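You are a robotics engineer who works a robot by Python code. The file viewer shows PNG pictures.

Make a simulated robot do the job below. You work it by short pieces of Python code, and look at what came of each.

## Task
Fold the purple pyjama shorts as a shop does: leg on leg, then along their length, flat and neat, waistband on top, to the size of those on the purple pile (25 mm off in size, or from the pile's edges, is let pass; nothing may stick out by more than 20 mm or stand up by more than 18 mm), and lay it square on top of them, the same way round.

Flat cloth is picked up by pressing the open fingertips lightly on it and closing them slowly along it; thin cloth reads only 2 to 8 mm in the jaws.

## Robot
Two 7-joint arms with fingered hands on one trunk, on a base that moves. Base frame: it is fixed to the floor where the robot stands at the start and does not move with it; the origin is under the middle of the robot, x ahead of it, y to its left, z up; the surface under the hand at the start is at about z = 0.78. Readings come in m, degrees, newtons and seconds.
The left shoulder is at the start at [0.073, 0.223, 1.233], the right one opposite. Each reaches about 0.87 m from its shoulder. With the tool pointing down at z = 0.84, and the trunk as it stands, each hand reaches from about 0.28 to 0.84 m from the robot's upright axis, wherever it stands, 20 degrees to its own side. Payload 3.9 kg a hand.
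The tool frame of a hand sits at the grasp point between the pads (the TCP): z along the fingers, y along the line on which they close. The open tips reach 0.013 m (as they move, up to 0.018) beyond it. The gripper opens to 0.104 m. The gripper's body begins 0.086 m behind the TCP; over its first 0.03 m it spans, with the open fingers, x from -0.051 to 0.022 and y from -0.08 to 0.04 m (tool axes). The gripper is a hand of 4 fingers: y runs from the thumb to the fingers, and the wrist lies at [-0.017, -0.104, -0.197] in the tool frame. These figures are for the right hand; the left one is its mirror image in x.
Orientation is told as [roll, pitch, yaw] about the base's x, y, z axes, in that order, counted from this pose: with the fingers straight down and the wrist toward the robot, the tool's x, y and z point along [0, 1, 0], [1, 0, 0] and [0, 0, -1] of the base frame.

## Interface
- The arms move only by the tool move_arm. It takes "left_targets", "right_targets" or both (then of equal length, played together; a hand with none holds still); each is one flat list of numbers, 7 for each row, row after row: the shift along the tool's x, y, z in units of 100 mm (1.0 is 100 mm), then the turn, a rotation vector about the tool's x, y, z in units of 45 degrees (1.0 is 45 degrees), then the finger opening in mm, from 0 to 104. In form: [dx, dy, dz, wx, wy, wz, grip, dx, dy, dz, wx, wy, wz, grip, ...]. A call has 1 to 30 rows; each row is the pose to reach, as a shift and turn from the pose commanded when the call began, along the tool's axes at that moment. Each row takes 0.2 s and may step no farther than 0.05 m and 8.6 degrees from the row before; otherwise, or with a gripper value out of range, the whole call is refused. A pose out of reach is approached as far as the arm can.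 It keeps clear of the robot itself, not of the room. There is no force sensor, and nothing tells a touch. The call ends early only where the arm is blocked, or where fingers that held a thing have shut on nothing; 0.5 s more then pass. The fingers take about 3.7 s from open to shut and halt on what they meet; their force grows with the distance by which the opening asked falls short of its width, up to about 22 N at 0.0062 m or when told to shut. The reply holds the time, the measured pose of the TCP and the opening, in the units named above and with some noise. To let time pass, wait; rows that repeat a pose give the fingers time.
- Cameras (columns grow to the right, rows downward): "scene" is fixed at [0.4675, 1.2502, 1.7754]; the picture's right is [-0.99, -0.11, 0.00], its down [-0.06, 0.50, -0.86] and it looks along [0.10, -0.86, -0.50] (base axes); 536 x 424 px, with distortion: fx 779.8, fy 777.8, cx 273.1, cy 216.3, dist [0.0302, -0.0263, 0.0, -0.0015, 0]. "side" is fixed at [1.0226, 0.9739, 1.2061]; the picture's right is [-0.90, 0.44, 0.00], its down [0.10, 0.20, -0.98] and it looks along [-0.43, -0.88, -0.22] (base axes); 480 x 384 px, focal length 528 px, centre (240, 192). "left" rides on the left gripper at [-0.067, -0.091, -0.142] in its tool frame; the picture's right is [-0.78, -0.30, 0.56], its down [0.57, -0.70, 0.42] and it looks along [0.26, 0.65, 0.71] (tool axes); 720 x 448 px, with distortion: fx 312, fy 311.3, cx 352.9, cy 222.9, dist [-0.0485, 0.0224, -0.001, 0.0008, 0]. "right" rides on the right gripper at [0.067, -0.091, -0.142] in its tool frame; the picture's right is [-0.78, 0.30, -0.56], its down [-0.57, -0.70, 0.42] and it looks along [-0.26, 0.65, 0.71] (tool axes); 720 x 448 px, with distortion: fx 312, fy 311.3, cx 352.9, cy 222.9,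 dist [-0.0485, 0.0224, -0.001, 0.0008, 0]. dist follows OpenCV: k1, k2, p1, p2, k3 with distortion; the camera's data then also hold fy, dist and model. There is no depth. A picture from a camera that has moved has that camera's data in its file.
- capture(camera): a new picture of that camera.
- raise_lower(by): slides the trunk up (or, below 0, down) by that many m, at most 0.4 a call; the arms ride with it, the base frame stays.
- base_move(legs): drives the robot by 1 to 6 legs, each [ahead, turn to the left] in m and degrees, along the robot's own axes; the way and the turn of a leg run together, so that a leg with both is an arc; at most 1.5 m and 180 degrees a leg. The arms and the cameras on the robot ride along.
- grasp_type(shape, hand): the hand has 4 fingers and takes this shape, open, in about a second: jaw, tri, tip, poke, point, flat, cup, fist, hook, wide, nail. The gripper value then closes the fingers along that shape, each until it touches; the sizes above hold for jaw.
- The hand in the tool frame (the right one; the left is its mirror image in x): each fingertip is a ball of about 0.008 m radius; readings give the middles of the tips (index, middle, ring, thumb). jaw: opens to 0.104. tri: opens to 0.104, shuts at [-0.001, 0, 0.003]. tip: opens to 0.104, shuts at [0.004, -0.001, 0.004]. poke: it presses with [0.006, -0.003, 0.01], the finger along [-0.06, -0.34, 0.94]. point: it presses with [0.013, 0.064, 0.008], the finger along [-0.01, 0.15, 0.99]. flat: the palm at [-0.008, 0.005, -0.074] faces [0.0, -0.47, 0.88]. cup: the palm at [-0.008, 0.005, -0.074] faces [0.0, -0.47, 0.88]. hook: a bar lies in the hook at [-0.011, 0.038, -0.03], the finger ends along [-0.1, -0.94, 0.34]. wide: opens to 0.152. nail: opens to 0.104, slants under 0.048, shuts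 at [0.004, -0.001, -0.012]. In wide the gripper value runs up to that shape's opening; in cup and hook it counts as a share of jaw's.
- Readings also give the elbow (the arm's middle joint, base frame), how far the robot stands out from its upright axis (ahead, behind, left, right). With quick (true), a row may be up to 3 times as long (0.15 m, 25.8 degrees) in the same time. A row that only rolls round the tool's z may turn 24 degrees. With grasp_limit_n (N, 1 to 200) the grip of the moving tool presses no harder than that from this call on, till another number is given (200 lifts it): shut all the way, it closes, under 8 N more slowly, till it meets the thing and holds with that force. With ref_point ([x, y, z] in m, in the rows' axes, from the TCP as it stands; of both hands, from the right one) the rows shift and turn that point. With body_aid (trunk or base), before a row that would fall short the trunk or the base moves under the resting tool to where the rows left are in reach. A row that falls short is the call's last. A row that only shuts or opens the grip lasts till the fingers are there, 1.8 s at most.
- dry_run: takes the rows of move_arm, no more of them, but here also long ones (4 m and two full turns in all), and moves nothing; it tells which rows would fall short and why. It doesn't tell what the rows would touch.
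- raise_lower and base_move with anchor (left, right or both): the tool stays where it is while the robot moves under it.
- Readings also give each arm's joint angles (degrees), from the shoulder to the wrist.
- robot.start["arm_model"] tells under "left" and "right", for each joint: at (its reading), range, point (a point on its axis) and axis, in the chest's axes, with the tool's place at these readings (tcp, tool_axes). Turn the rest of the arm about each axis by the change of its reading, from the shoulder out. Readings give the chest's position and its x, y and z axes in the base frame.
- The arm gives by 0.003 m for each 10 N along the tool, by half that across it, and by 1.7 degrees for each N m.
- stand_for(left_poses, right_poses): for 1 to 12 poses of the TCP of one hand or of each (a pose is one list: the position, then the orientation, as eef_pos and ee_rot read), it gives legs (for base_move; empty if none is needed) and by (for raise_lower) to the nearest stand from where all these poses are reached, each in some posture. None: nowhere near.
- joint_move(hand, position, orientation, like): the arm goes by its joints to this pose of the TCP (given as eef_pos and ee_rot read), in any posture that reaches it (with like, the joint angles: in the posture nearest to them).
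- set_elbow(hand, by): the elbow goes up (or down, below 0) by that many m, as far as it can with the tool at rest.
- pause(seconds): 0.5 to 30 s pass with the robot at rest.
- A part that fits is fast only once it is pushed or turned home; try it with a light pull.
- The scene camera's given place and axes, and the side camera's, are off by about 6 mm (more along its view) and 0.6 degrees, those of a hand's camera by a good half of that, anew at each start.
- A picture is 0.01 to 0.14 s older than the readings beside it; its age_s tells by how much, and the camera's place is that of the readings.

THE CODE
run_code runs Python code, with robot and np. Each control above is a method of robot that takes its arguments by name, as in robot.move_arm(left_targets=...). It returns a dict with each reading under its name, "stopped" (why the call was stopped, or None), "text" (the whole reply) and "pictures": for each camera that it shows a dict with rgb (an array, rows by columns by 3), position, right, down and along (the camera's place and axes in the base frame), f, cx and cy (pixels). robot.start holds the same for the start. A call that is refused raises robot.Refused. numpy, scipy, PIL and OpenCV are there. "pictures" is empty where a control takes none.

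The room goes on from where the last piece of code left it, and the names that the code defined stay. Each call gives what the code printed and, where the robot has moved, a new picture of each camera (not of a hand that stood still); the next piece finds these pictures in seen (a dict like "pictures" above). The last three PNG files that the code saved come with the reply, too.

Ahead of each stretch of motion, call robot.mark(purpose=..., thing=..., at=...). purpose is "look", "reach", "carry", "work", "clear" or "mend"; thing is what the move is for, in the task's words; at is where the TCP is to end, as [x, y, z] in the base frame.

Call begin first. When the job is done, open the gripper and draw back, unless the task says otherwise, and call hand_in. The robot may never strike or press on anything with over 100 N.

Request:
begin()

```text
The code runs in /workdir/runs/start0.
t: 0.0
left_eef_pos: [0.443, 0.2373, 1.0533]
left_ee_rot: [-0.3, -0.4, 0.3]
left_finger_gap: 0.1037
left_shape: jaw
left_fingertips: [[-0.012, 0.0589, 0.0026], [0.0121, 0.0596, 0.0036], [0.0347, 0.0594, -0.0003], [0.0003, -0.0601, 0.001]]
left_joint angles: [9.5, 9.6, -4.8, 144.4, 5.3, -115.4, 13.8]
left_elbow: [0.15, 0.2659, 0.9561]
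right_eef_pos: [0.5462, -0.2675, 1.1396]
right_ee_rot: [-0.1, -0.4, -0.3]
right_finger_gap: 0.1037
right_shape: jaw
right_fingertips: [[0.0119, 0.0591, 0.0026], [-0.0112, 0.0596, 0.0039], [-0.0354, 0.0591, -0.0004], [0.0004, -0.0603, 0.0005]]
right_joint angles: [32.1, 73.9, -14.1, 128.6, 61.8, -87.1, 49.9]
right_elbow: [0.1933, -0.4859, 1.187]
trunk travel left (down, up): [-0.686, 0.254]
robot x, y, heading: [0.0016, 0.0027, 0.0]
stands out: [0.62, 0.24, 0.32, 0.56]
chest position: [0.0003, -0.0, 1.2327]
chest axes: [[1.0, 0.0, -0.0001], [0.0, 1.0, 0.0001], [0.0001, -0.0001, 1.0]]
at 0 s; pictures: scene, right, left, side
```

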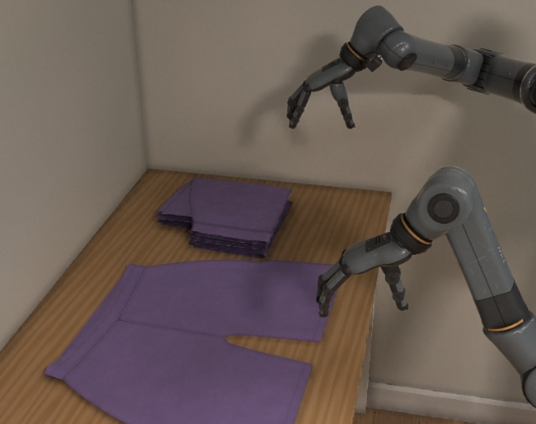

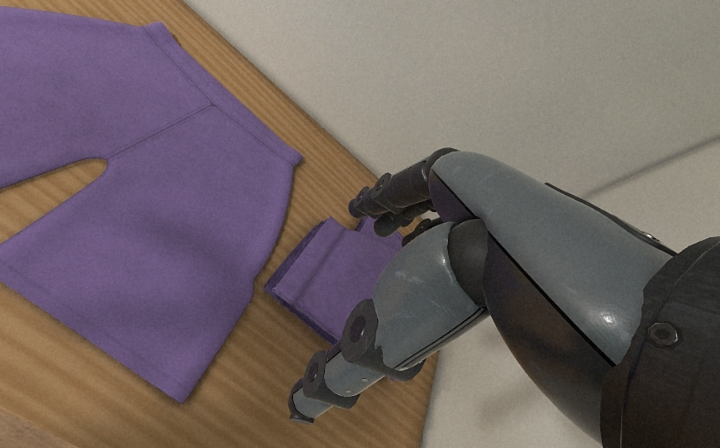

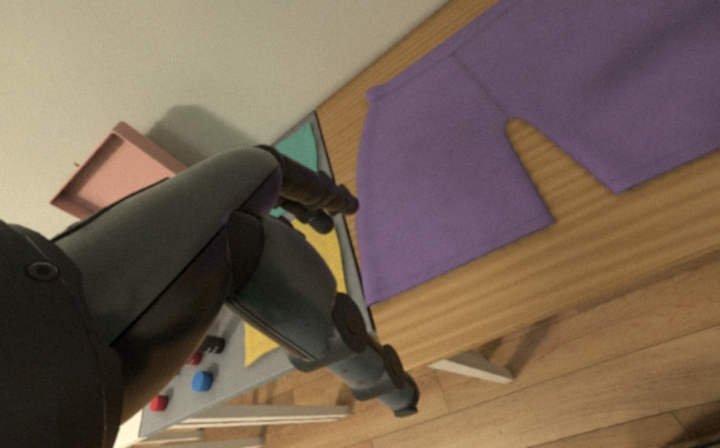

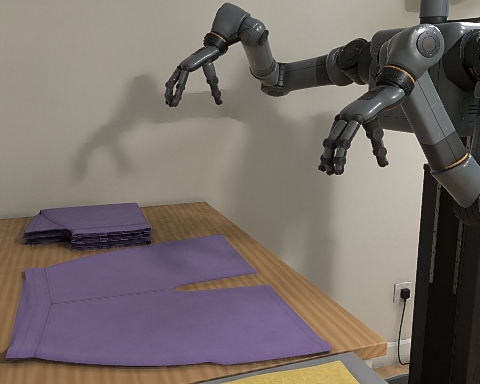

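```python
import cv2, os
from PIL import Image
print(robot.start.keys())
P=robot.start['pictures']
for k,v in P.items():
    print(k,{a:(b if a!='rgb' else b.shape) for a,b in v.items()})
def save(img,name,s=1,crop=None):
    if crop: img=img[crop[1]:crop[3],crop[0]:crop[2]]
    im=cv2.resize(img,None,fx=s,fy=s,interpolation=cv2.INTER_CUBIC)
    Image.fromarray(im).save(name)
save(P['scene']['rgb'],'a.png',3,(0,150,420,424))
save(P['side']['rgb'],'b.png',3,(0,180,420,384))
save(P['right']['rgb'],'c.png',2.5,(0,0,480,448))
print(robot.start['arm_model'])
print(os.listdir('.'))
```

```text
dict_keys(['stopped', 'text', 't', 'left_eef_pos', 'left_ee_rot', 'left_finger_gap', 'left_shape', 'left_fingertips', 'left_joint angles', 'left_elbow', 'right_eef_pos', 'right_ee_rot', 'right_finger_gap', 'right_shape', 'right_fingertips', 'right_joint angles', 'right_elbow', 'trunk travel left (down, up)', 'robot x, y, heading', 'stands out', 'chest position', 'chest axes', 'pictures', 'arm_model'])
scene {'position': array([0.4675, 1.2502, 1.7754]), 'right': array([-0.9937, -0.1123,  0.    ]), 'down': array([-0.0566,  0.5003, -0.864 ]), 'along': array([ 0.0971, -0.8586, -0.5034]), 'f': 779.8, 'cx': 273.1, 'cy': 216.3, 'fy': 777.8, 'dist': array([ 0.0302, -0.0263,  0.    , -0.0015,  0.    ]), 'model': 'radial', 'age_s': 0.113, 'rgb': (424, 536, 3)}
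right {'position': array([ 0.4552, -0.2   ,  1.2815]), 'right': array([ 0.2888, -0.7758,  0.5611]), 'down': array([-0.6998, -0.5709, -0.4293]), 'along': array([ 0.6534, -0.2686, -0.7077]), 'f': 312.0, 'cx': 352.9, 'cy': 222.9, 'fy': 311.3, 'dist': array([-0.0485,  0.0224, -0.001 ,  0.0008,  0.    ]), 'model': 'radial', 'age_s': 0.107, 'rgb': (448, 720, 3)}
left {'position': array([0.3511, 0.1707, 1.1949]), 'right': array([-0.2875, -0.7802, -0.5555]), 'down': array([-0.701 ,  0.5666, -0.433 ]), 'along': array([ 0.6525,  0.2649, -0.7099]), 'f': 312.0, 'cx': 352.9, 'cy': 222.9, 'fy': 311.3, 'dist': array([-0.0485,  0.0224, -0.001 ,  0.0008,  0.    ]), 'model': 'radial', 'age_s': 0.13, 'rgb': (448, 720, 3)}
side {'position': array([1.0226, 0.9739, 1.2061]), 'right': array([-0.8977,  0.4405,  0.    ]), 'down': array([ 0.0976,  0.1988, -0.9752]), 'along': array([-0.4296, -0.8755, -0.2215]), 'f': 527.5, 'cx': 240.0, 'cy': 192.0, 'age_s': 0.136, 'rgb': (384, 480, 3)}
{'left': {'at': [9.46, 9.64, -4.76, 144.44, 5.27, -115.37, 13.83], 'range': [[-66.0, 170.0], [-23.0, 147.0], [-147.0, 147.0], [2.0, 144.0], [-164.0, 164.0], [-115.0, 115.0], [-172.0, 172.0]], 'point': [[0.0698, 0.1536, 0.0001], [0.0732, 0.223, 0.0003], [0.0873, 0.2372, -0.0841], [0.1496, 0.2664, -0.2768], [0.2239, 0.2433, -0.1948], [0.3368, 0.2549, 0.0164], [0.3702, 0.2548, -0.0273]], 'axis': [[0.0, -0.9554, -0.2955], [0.9864, -0.0485, 0.1571], [-0.163, -0.1635, 0.973], [-0.1034, -0.9779, -0.1816], [-0.438, 0.2087, -0.8744], [-0.185, -0.9728, -0.1395], [-0.6072, 0.0015, 0.7946]], 'slides': [False, False, False, False, False, False, False], 'tcp': [0.4427, 0.2375, -0.1793], 'tool_axes': [[-0.005, 1.0, -0.0057], [1.0, 0.005, 0.0067], [0.0067, -0.0057, -1.0]]}, 'right': {'at': [32.12, 73.91, -14.08, 128.57, 61.76, -87.1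, 49.92], 'range': [[-66.0, 170.0], [-23.0, 147.0], [-147.0, 147.0], [2.0, 144.0], [-164.0, 164.0], [-115.0, 115.0], [-172.0, 172.0]], 'point': [[0.0698, -0.1535, 0.0001], [0.0807, -0.2221, 0.0031], [0.1061, -0.3032, -0.014], [0.1928, -0.4859, -0.0452], [0.2763, -0.4203, -0.0064], [0.4398, -0.2832, 0.1031], [0.4732, -0.2835, 0.0594]], 'axis': [[0.0, -0.9553, 0.2956], [-0.8468, -0.1572, -0.5081], [0.2918, -0.936, -0.1969], [-0.2252, -0.2673, 0.9369], [0.5449, 0.7626, 0.3486], [0.6049, -0.6454, 0.4664], [0.6075, -0.0046, -0.7943]], 'slides': [False, False, False, False, False, False, False], 'tcp': [0.5457, -0.2674, -0.0928], 'tool_axes': [[0.0044, 1.0, -0.0024], [1.0, -0.0044, 0.0071], [0.0071, -0.0024, -1.0]]}}
['now.json', '.link', '.new', 'a.png', '.mark', 'c.png', '.shown', 'printed.txt', 'pics', 'b.png']
at 0 s; pictures: a.png, b.png, c.png
```

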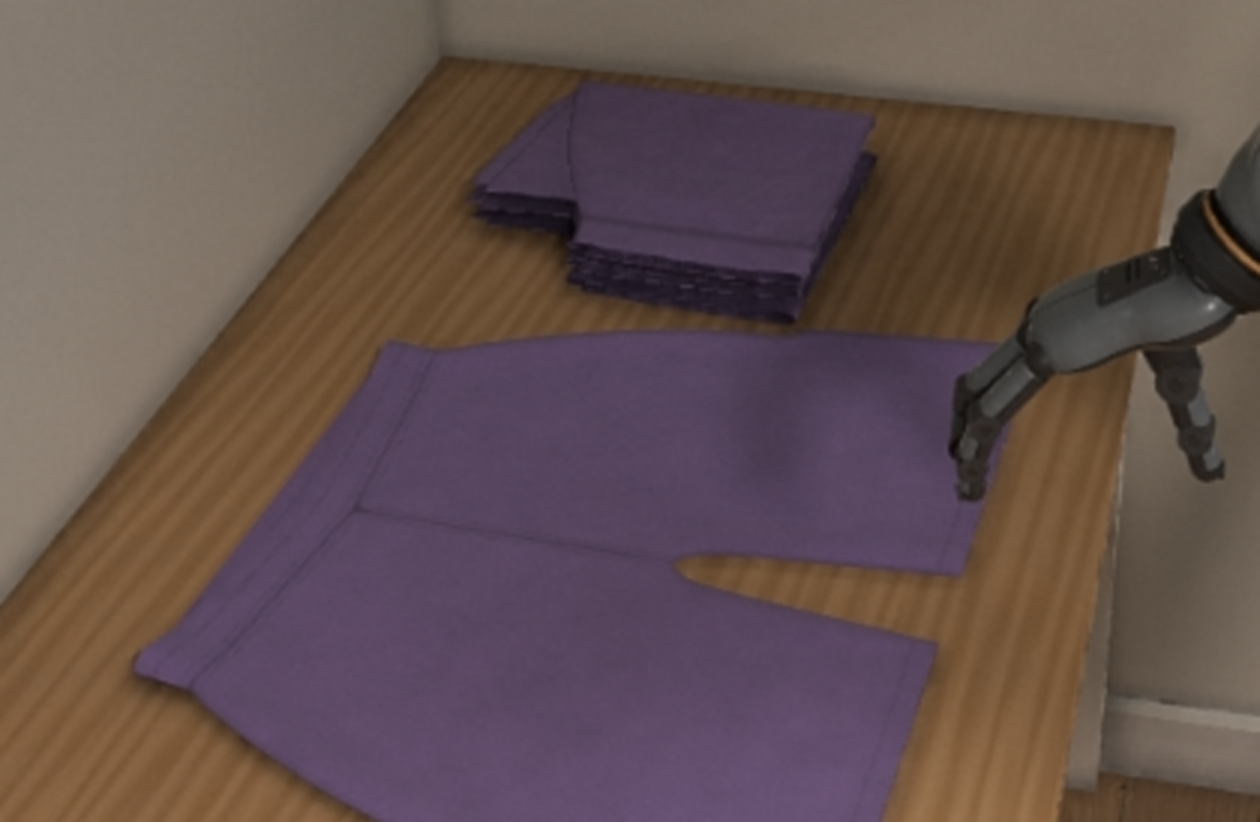

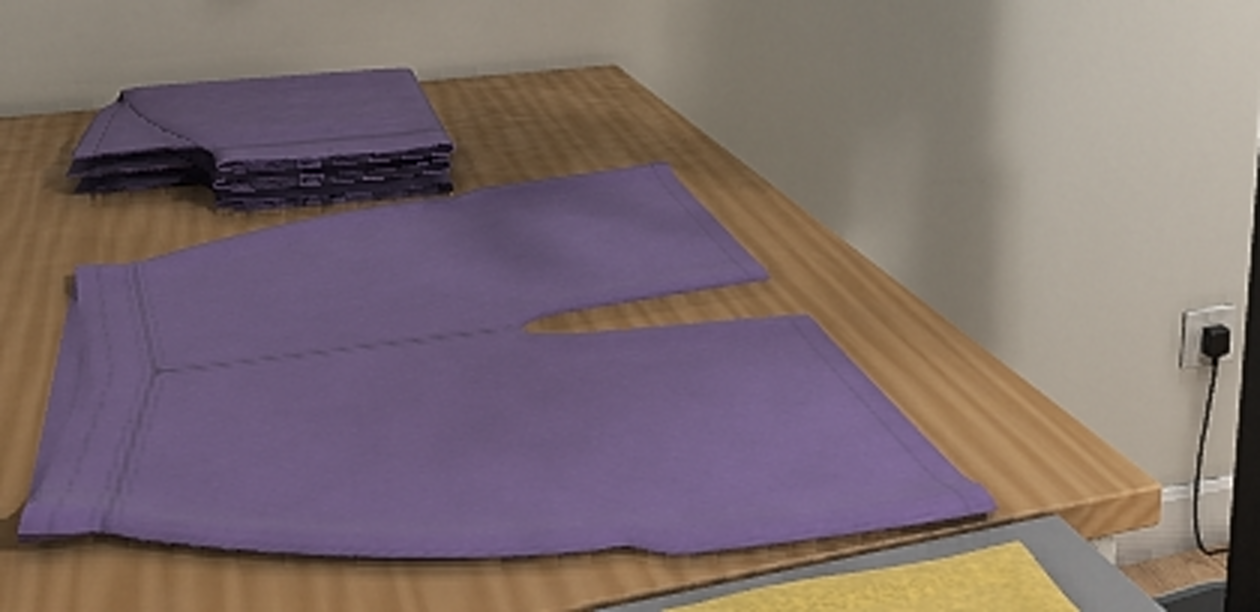

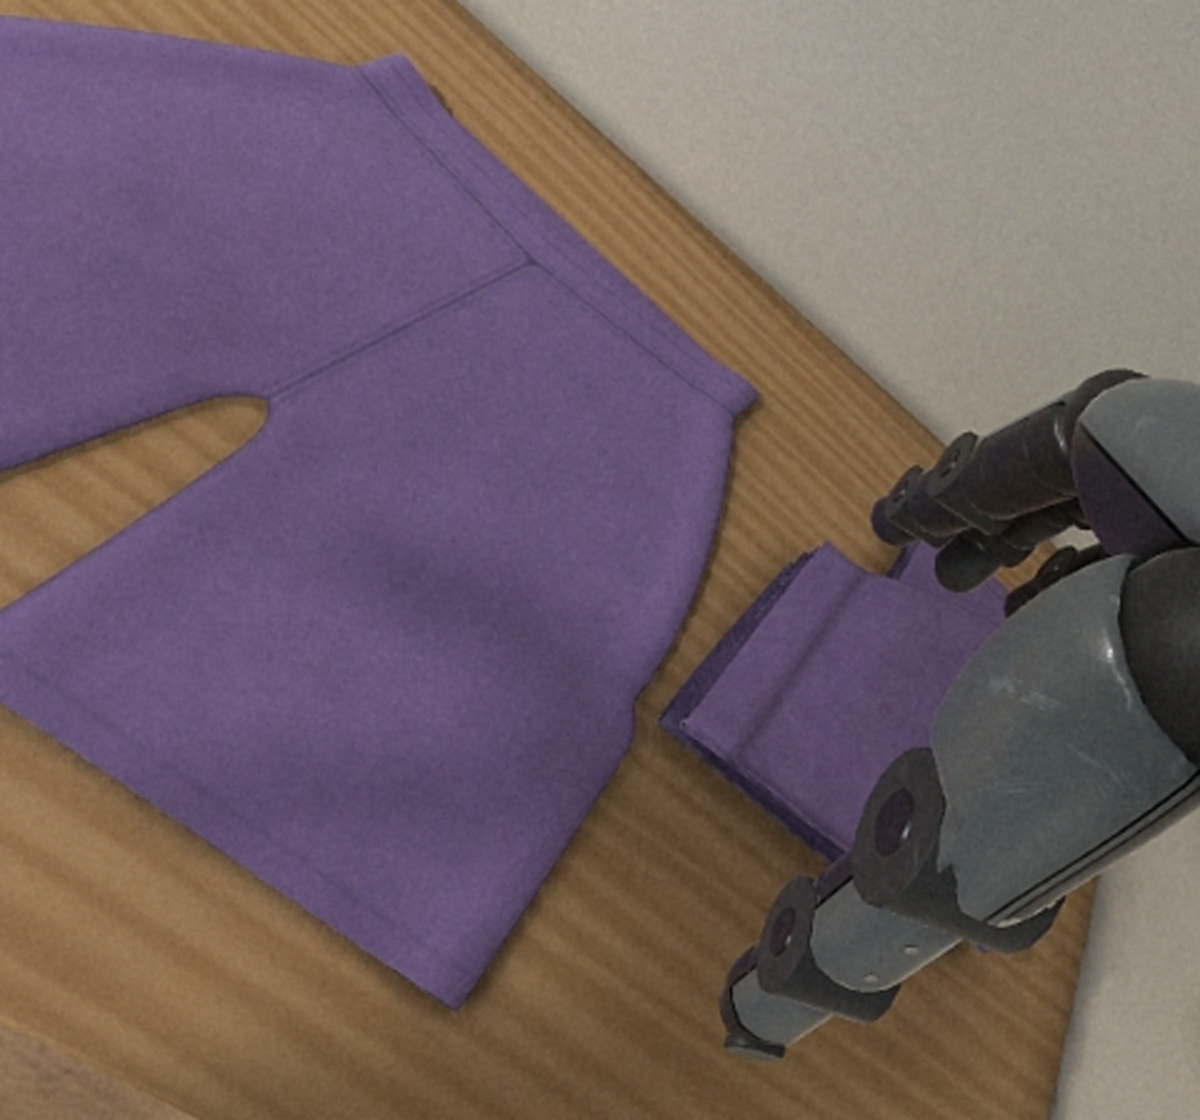

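```python
def KD(c):
    K=np.array([[c['f'],0,c['cx']],[0,c.get('fy',c['f']),c['cy']],[0,0,1.]])
    return K,np.array(c.get('dist',np.zeros(5)),float)
def Rc(c):
    R=np.array([c['right'],c['down'],c['along']],float)
    u,s,vt=np.linalg.svd(R);return u@vt
def ray(c,uv):
    K,D=KD(c)
    p=cv2.undistortPoints(np.array(uv,float).reshape(-1,1,2),K,D).reshape(2)
    d=Rc(c).T@np.array([p[0],p[1],1.]);return np.array(c['position'],float),d/np.linalg.norm(d)
def onz(c,uv,z):
    o,d=ray(c,uv);return o+d*(z-o[2])/d[2]
def proj(c,X):
    X=np.array(X,float).reshape(-1,3);K,D=KD(c)
    q=(X-c['position'])@Rc(c).T
    x=q[:,0]/q[:,2];y=q[:,1]/q[:,2];r2=x*x+y*y
    k=1+D[0]*r2+D[1]*r2*r2+D[4]*r2**3
    xd=x*k+2*D[2]*x*y+D[3]*(r2+2*x*x);yd=y*k+D[2]*(r2+2*y*y)+2*D[3]*x*y
    uv=np.stack([K[0,0]*xd+K[0,2],K[1,1]*yd+K[1,2]],1)
    uv[(q[:,2]<0.01)|(r2>3.2)]=-1000
    return uv
def tri(obs):
    A=np.zeros((3,3));b=np.zeros(3);rs=[]
    for c,uv in obs:
        o,d=ray(c,uv);M=np.eye(3)-np.outer(d,d);A+=M;b+=M@o;rs.append((o,M))
    X=np.linalg.solve(A,b)
    return X,[round(float(np.linalg.norm(M@(X-o))),4) for o,M in rs]
def ortho(c,z,xr=(0.3,1.1),yr=(-0.7,0.55),res=0.001,grid=True):
    xs=np.arange(xr[1],xr[0],-res);ys=np.arange(yr[1],yr[0],-res)
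    X,Y=np.meshgrid(xs,ys,indexing='ij')
    uv=proj(c,np.stack([X,Y,np.full_like(X,z)],-1)).reshape(*X.shape,2).astype(np.float32)
    im=cv2.remap(c['rgb'],uv[...,0],uv[...,1],cv2.INTER_CUBIC)
    im=np.clip(im.astype(float)*1.3,0,255).astype(np.uint8)
    if grid:
        ov=im.copy()
        for x in np.arange(np.ceil(xr[0]*20)/20,xr[1],0.05):
            r=int(round((xr[1]-x)/res));cv2.line(ov,(0,r),(im.shape[1],r),(255,255,255),1)
        for y in np.arange(np.ceil(yr[0]*20)/20,yr[1],0.05):
            r=int(round((yr[1]-y)/res));cv2.line(ov,(r,0),(r,im.shape[0]),(255,255,255),1)
        im=cv2.addWeighted(ov,.22,im,.78,0)
        for x in np.arange(np.ceil(xr[0]*20)/20,xr[1],0.05):
            r=int(round((xr[1]-x)/res));cv2.putText(im,'%.2f'%x,(0,r),0,.4,(255,255,0),1)
        for y in np.arange(np.ceil(yr[0]*20)/20,yr[1],0.05):
            r=int(round((yr[1]-y)/res));cv2.putText(im,'%.2f'%y,(r-15,12),0,.4,(255,255,0),1)
    return im
np.set_printoptions(precision=4,suppress=True)
sc=lambda u,v:(P['scene'],((u+.5)/3-.5,(v+.5)/3-.5+150))
sd=lambda u,v:(P['side'],((u+.5)/3-.5,(v+.5)/3-.5+180))
rr=lambda u,v:(P['right'],((u+.5)/2.5-.5,(v+.5)/2.5-.5))
ll=lambda u,v:(P['left'],(u,v))
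pts={'crotch':[sc(675,567),sd(524,326),rr(269,403),ll(509,119)],
'seamtop':[sc(358,511),sd(158,372),rr(533,262),ll(455,53)],
'wR':[sc(385,342),sd(78,266),rr(759,396)],
'wL':[sc(135,665),sd(20,535),rr(404,55),ll(367,91)],
'hRi':[sc(962,575),sd(769,277),ll(617,192)],
'hLi':[sc(937,645),sd(808,316),ll(555,220)],
'hRo':[sd(665,163),rr(457,1009)],
'hLo':[sd(996,513),ll(367,305)],
'pileWn':[sc(808,277),sd(452,145),rr(686,722)],
'pileWf':[sc(575,243),sd(217,163),rr(826,543)],
'pileFn':[sc(875,117),sd(412,69)],
'pileFf':[sc(582,83),sd(122,91)],
'pileH':[sc(474,183),sd(75,153)],
'tabR':[sc(1174,127),sd(618,65)],
}
for k,v in pts.items(): print(k,*tri(v))
Image.fromarray(ortho(P['scene'],0.785)).save('a.png')
Image.fromarray(ortho(P['right'],0.785)).save('b.png')
Image.fromarray(ortho(P['left'],0.785)).save('c.png')
```

```text
crotch [0.7092 0.022  0.7785] [0.0155, 0.0063, 0.0088, 0.0102]
seamtop [ 0.9372 -0.0115  0.7814] [0.0161, 0.0038, 0.0101, 0.0112]
wR [ 0.9699 -0.2116  0.7839] [0.0126, 0.0066, 0.012]
wL [1.0271 0.1711 0.7905] [0.0142, 0.0071, 0.0118, 0.0115]
hRi [0.5147 0.0104 0.7759] [0.012, 0.0046, 0.0123]
hLi [0.525  0.0818 0.7745] [0.0111, 0.0068, 0.0134]
hRo [ 0.4783 -0.2643  0.7847] [0.0069, 0.0069]
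hLo [0.5672 0.3591 0.7812] [0.0059, 0.0059]
pileWn [ 0.6587 -0.291   0.813 ] [0.0128, 0.0043, 0.0111]
pileWf [ 0.8477 -0.32    0.8156] [0.0134, 0.0035, 0.0113]
pileFn [ 0.6236 -0.5272  0.8239] [0.0049, 0.0049]
pileFf [ 0.8899 -0.5661  0.8223] [0.0062, 0.0062]
pileH [ 0.945  -0.3889  0.8173] [0.0066, 0.0066]
tabR [ 0.3624 -0.6259  0.7775] [0.0054, 0.0054]
at 0 s; pictures: a.png, b.png, c.png
```

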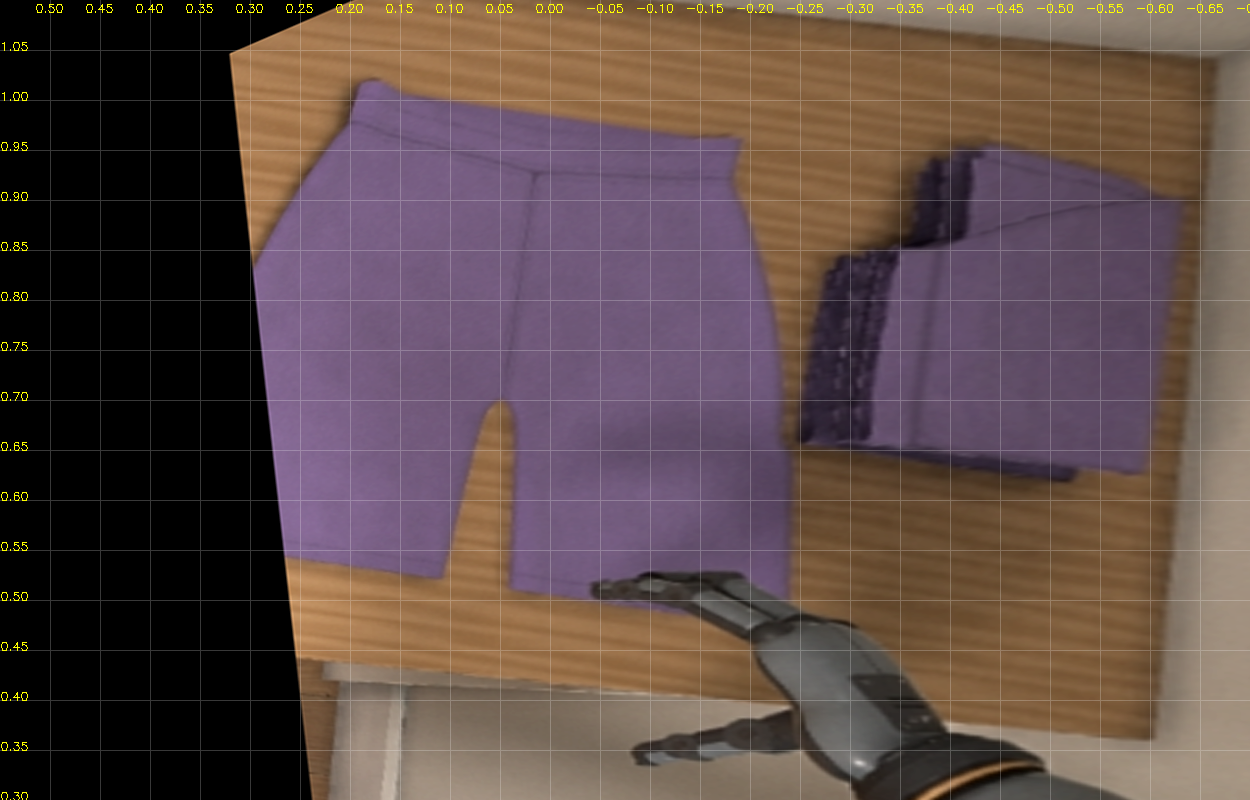

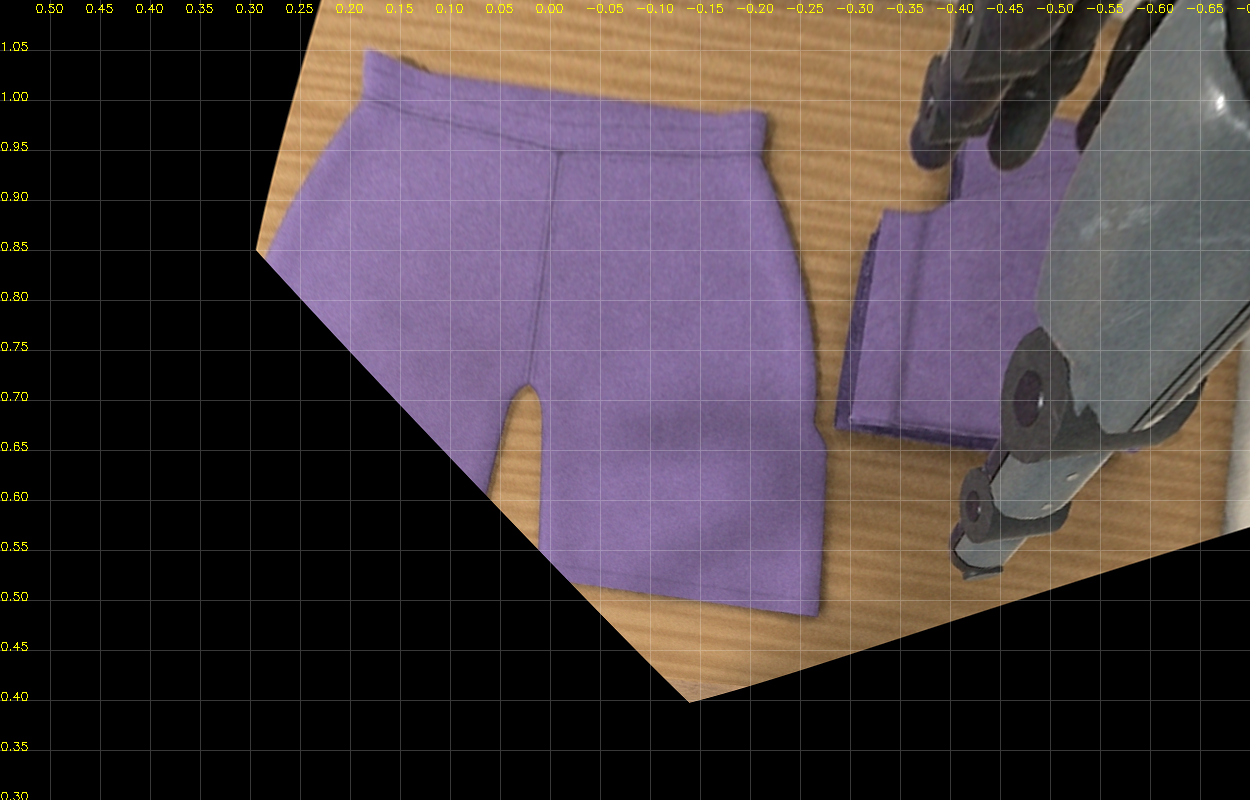

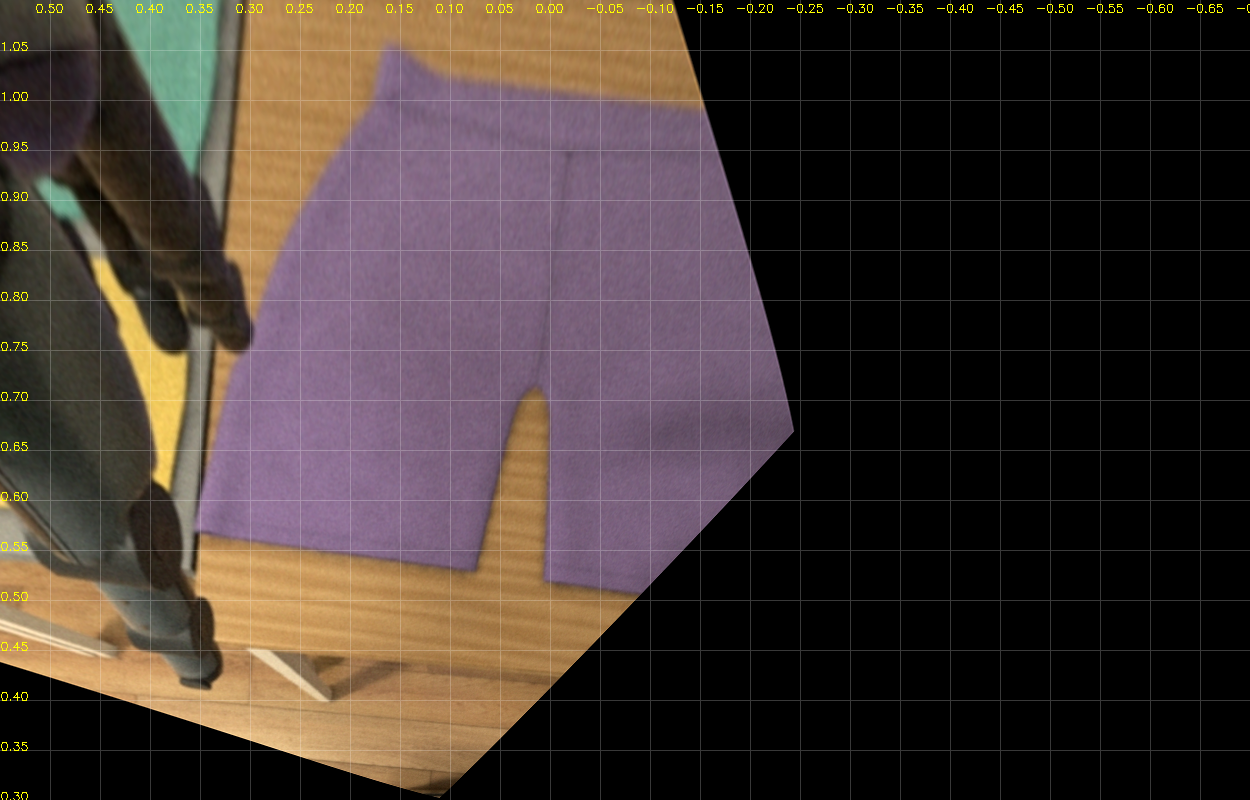

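```python
def cap(cam,n=6):
    L=[robot.capture(camera=cam)['pictures'][cam] for i in range(n)]
    c=dict(L[-1]);c['rgb']=np.mean([l['rgb'].astype(float) for l in L],0).round().astype(np.uint8)
    for k in ['position','right','down','along']: c[k]=np.mean([l[k] for l in L],0)
    return c
A0={k:cap(k,8) for k in ['scene','side','right','left']}
def enh(img,g=1.8,gam=0.75): return (np.clip((img/255.*g),0,1)**gam*255).astype(np.uint8)
save(enh(A0['scene']['rgb']),'a.png',8,(145,165,305,265))
save(enh(A0['side']['rgb'],1.5),'b.png',8,(10,190,170,265))
save(enh(A0['right']['rgb'],1.5),'c.png',6,(250,190,440,390))
print(robot.capture(camera='side')['text'])
```

```text
taken
at 0 s; pictures: a.png, b.png, c.png
```

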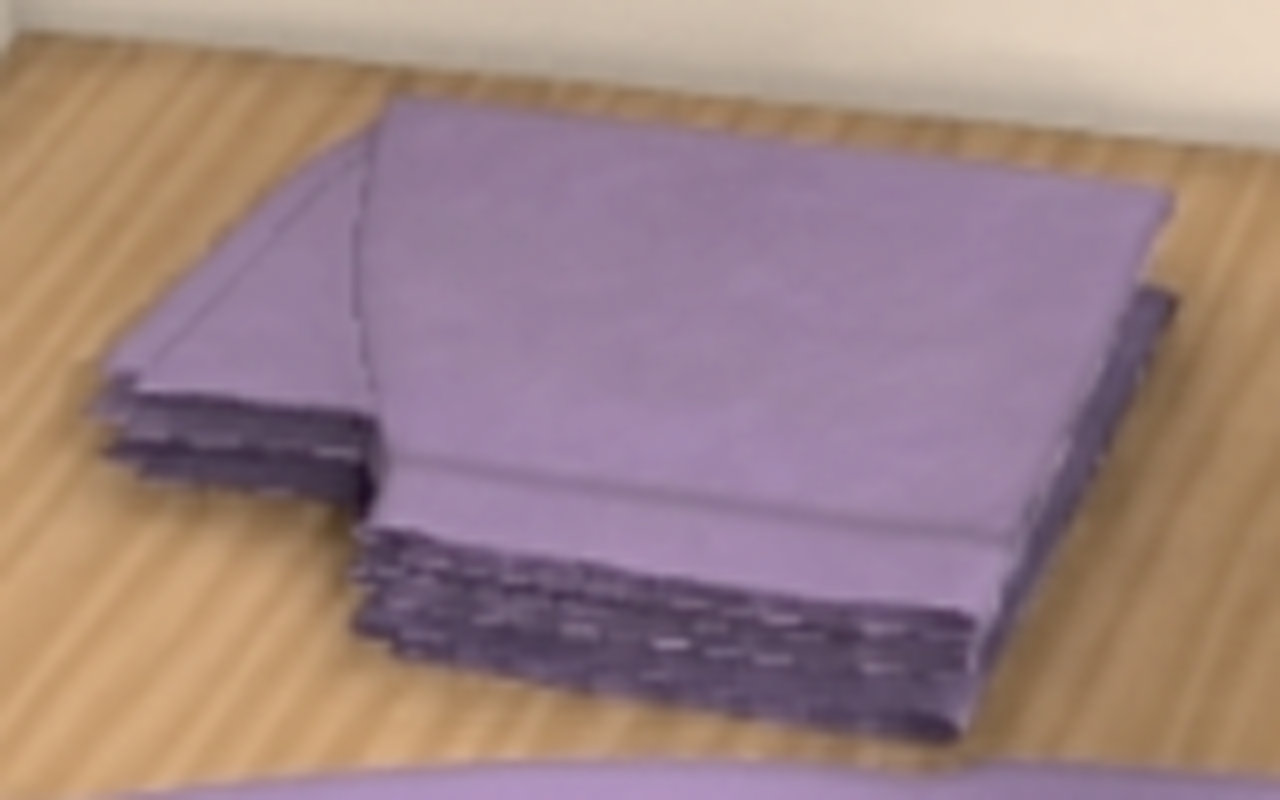

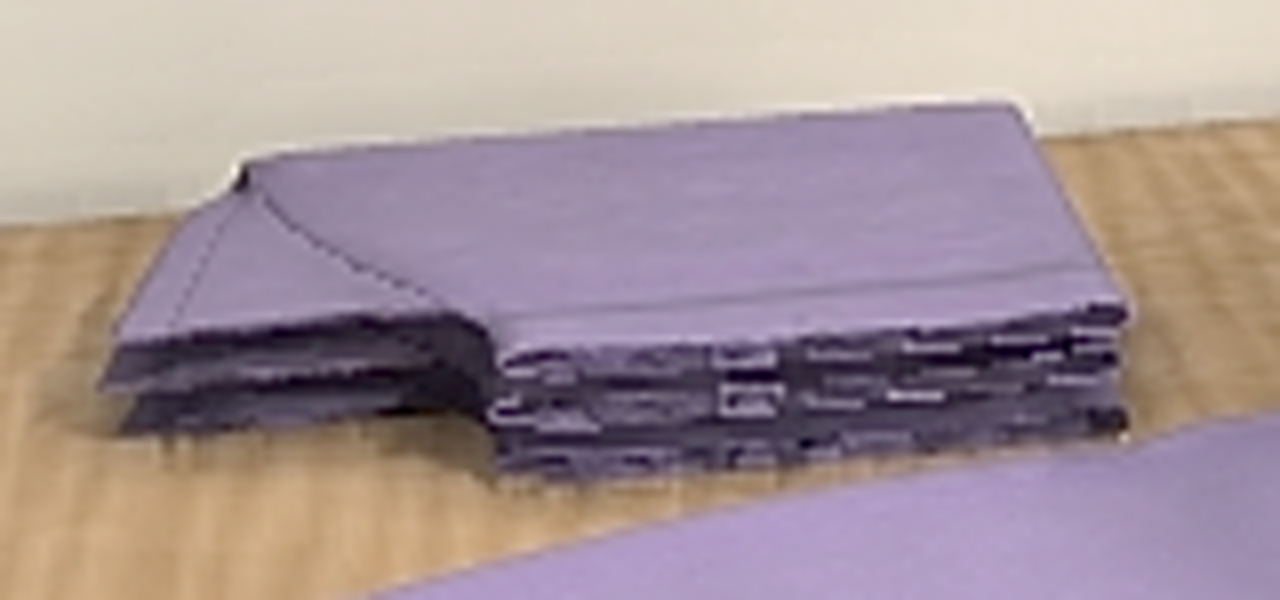

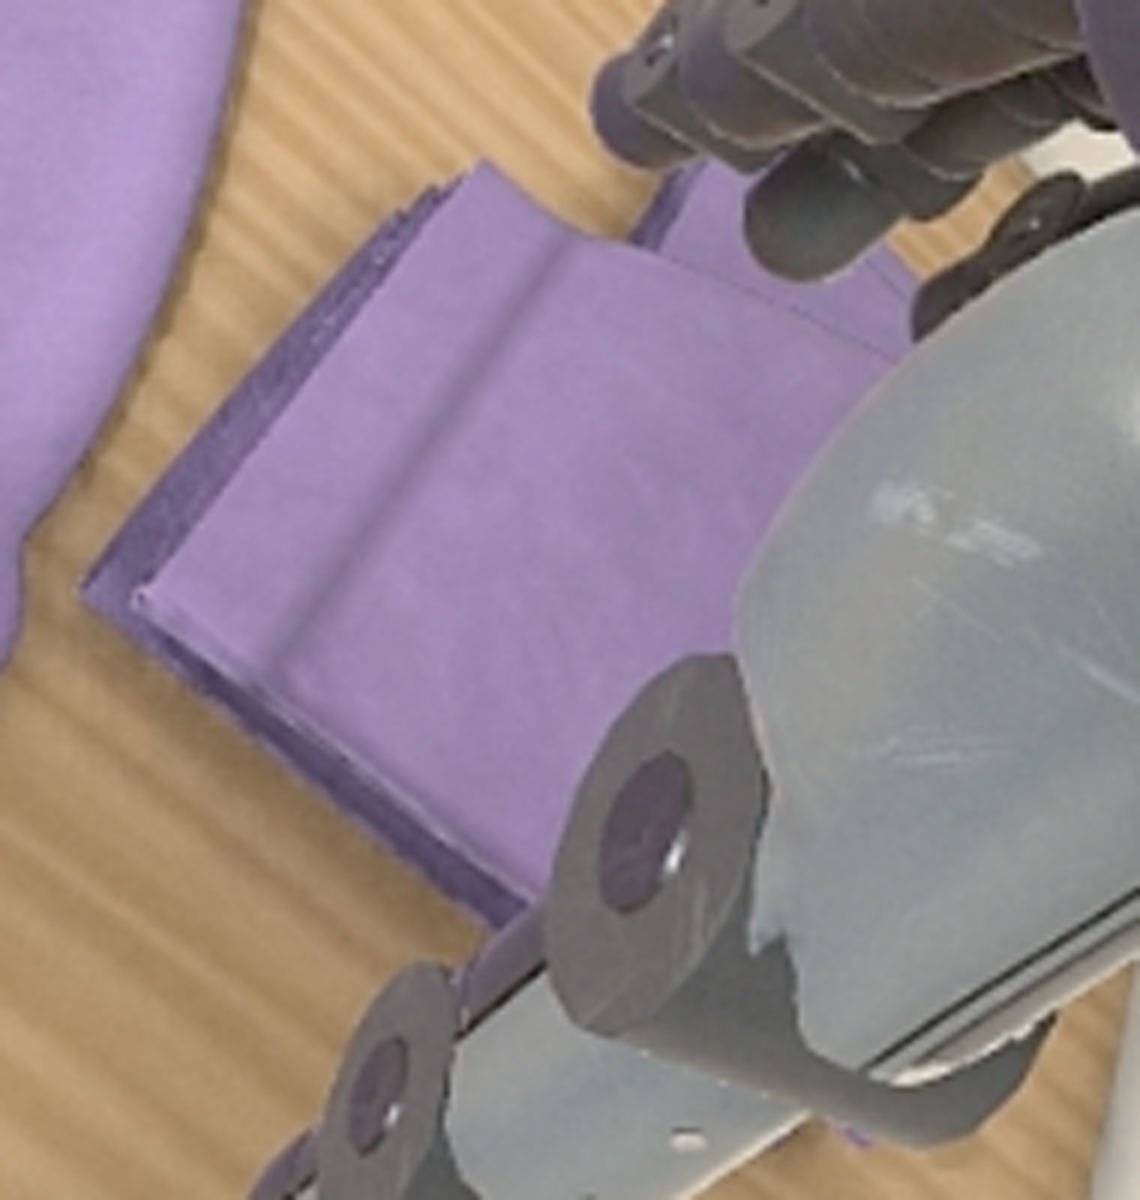

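```python
save(enh(A0['scene']['rgb'],1.5),'a.png',2.5)
save(enh(A0['side']['rgb'],1.2),'b.png',3)
save(enh(A0['left']['rgb'],1.2),'c.png',3,(280,0,720,448))
```

```text
at 0 s; pictures: a.png, b.png, c.png
```

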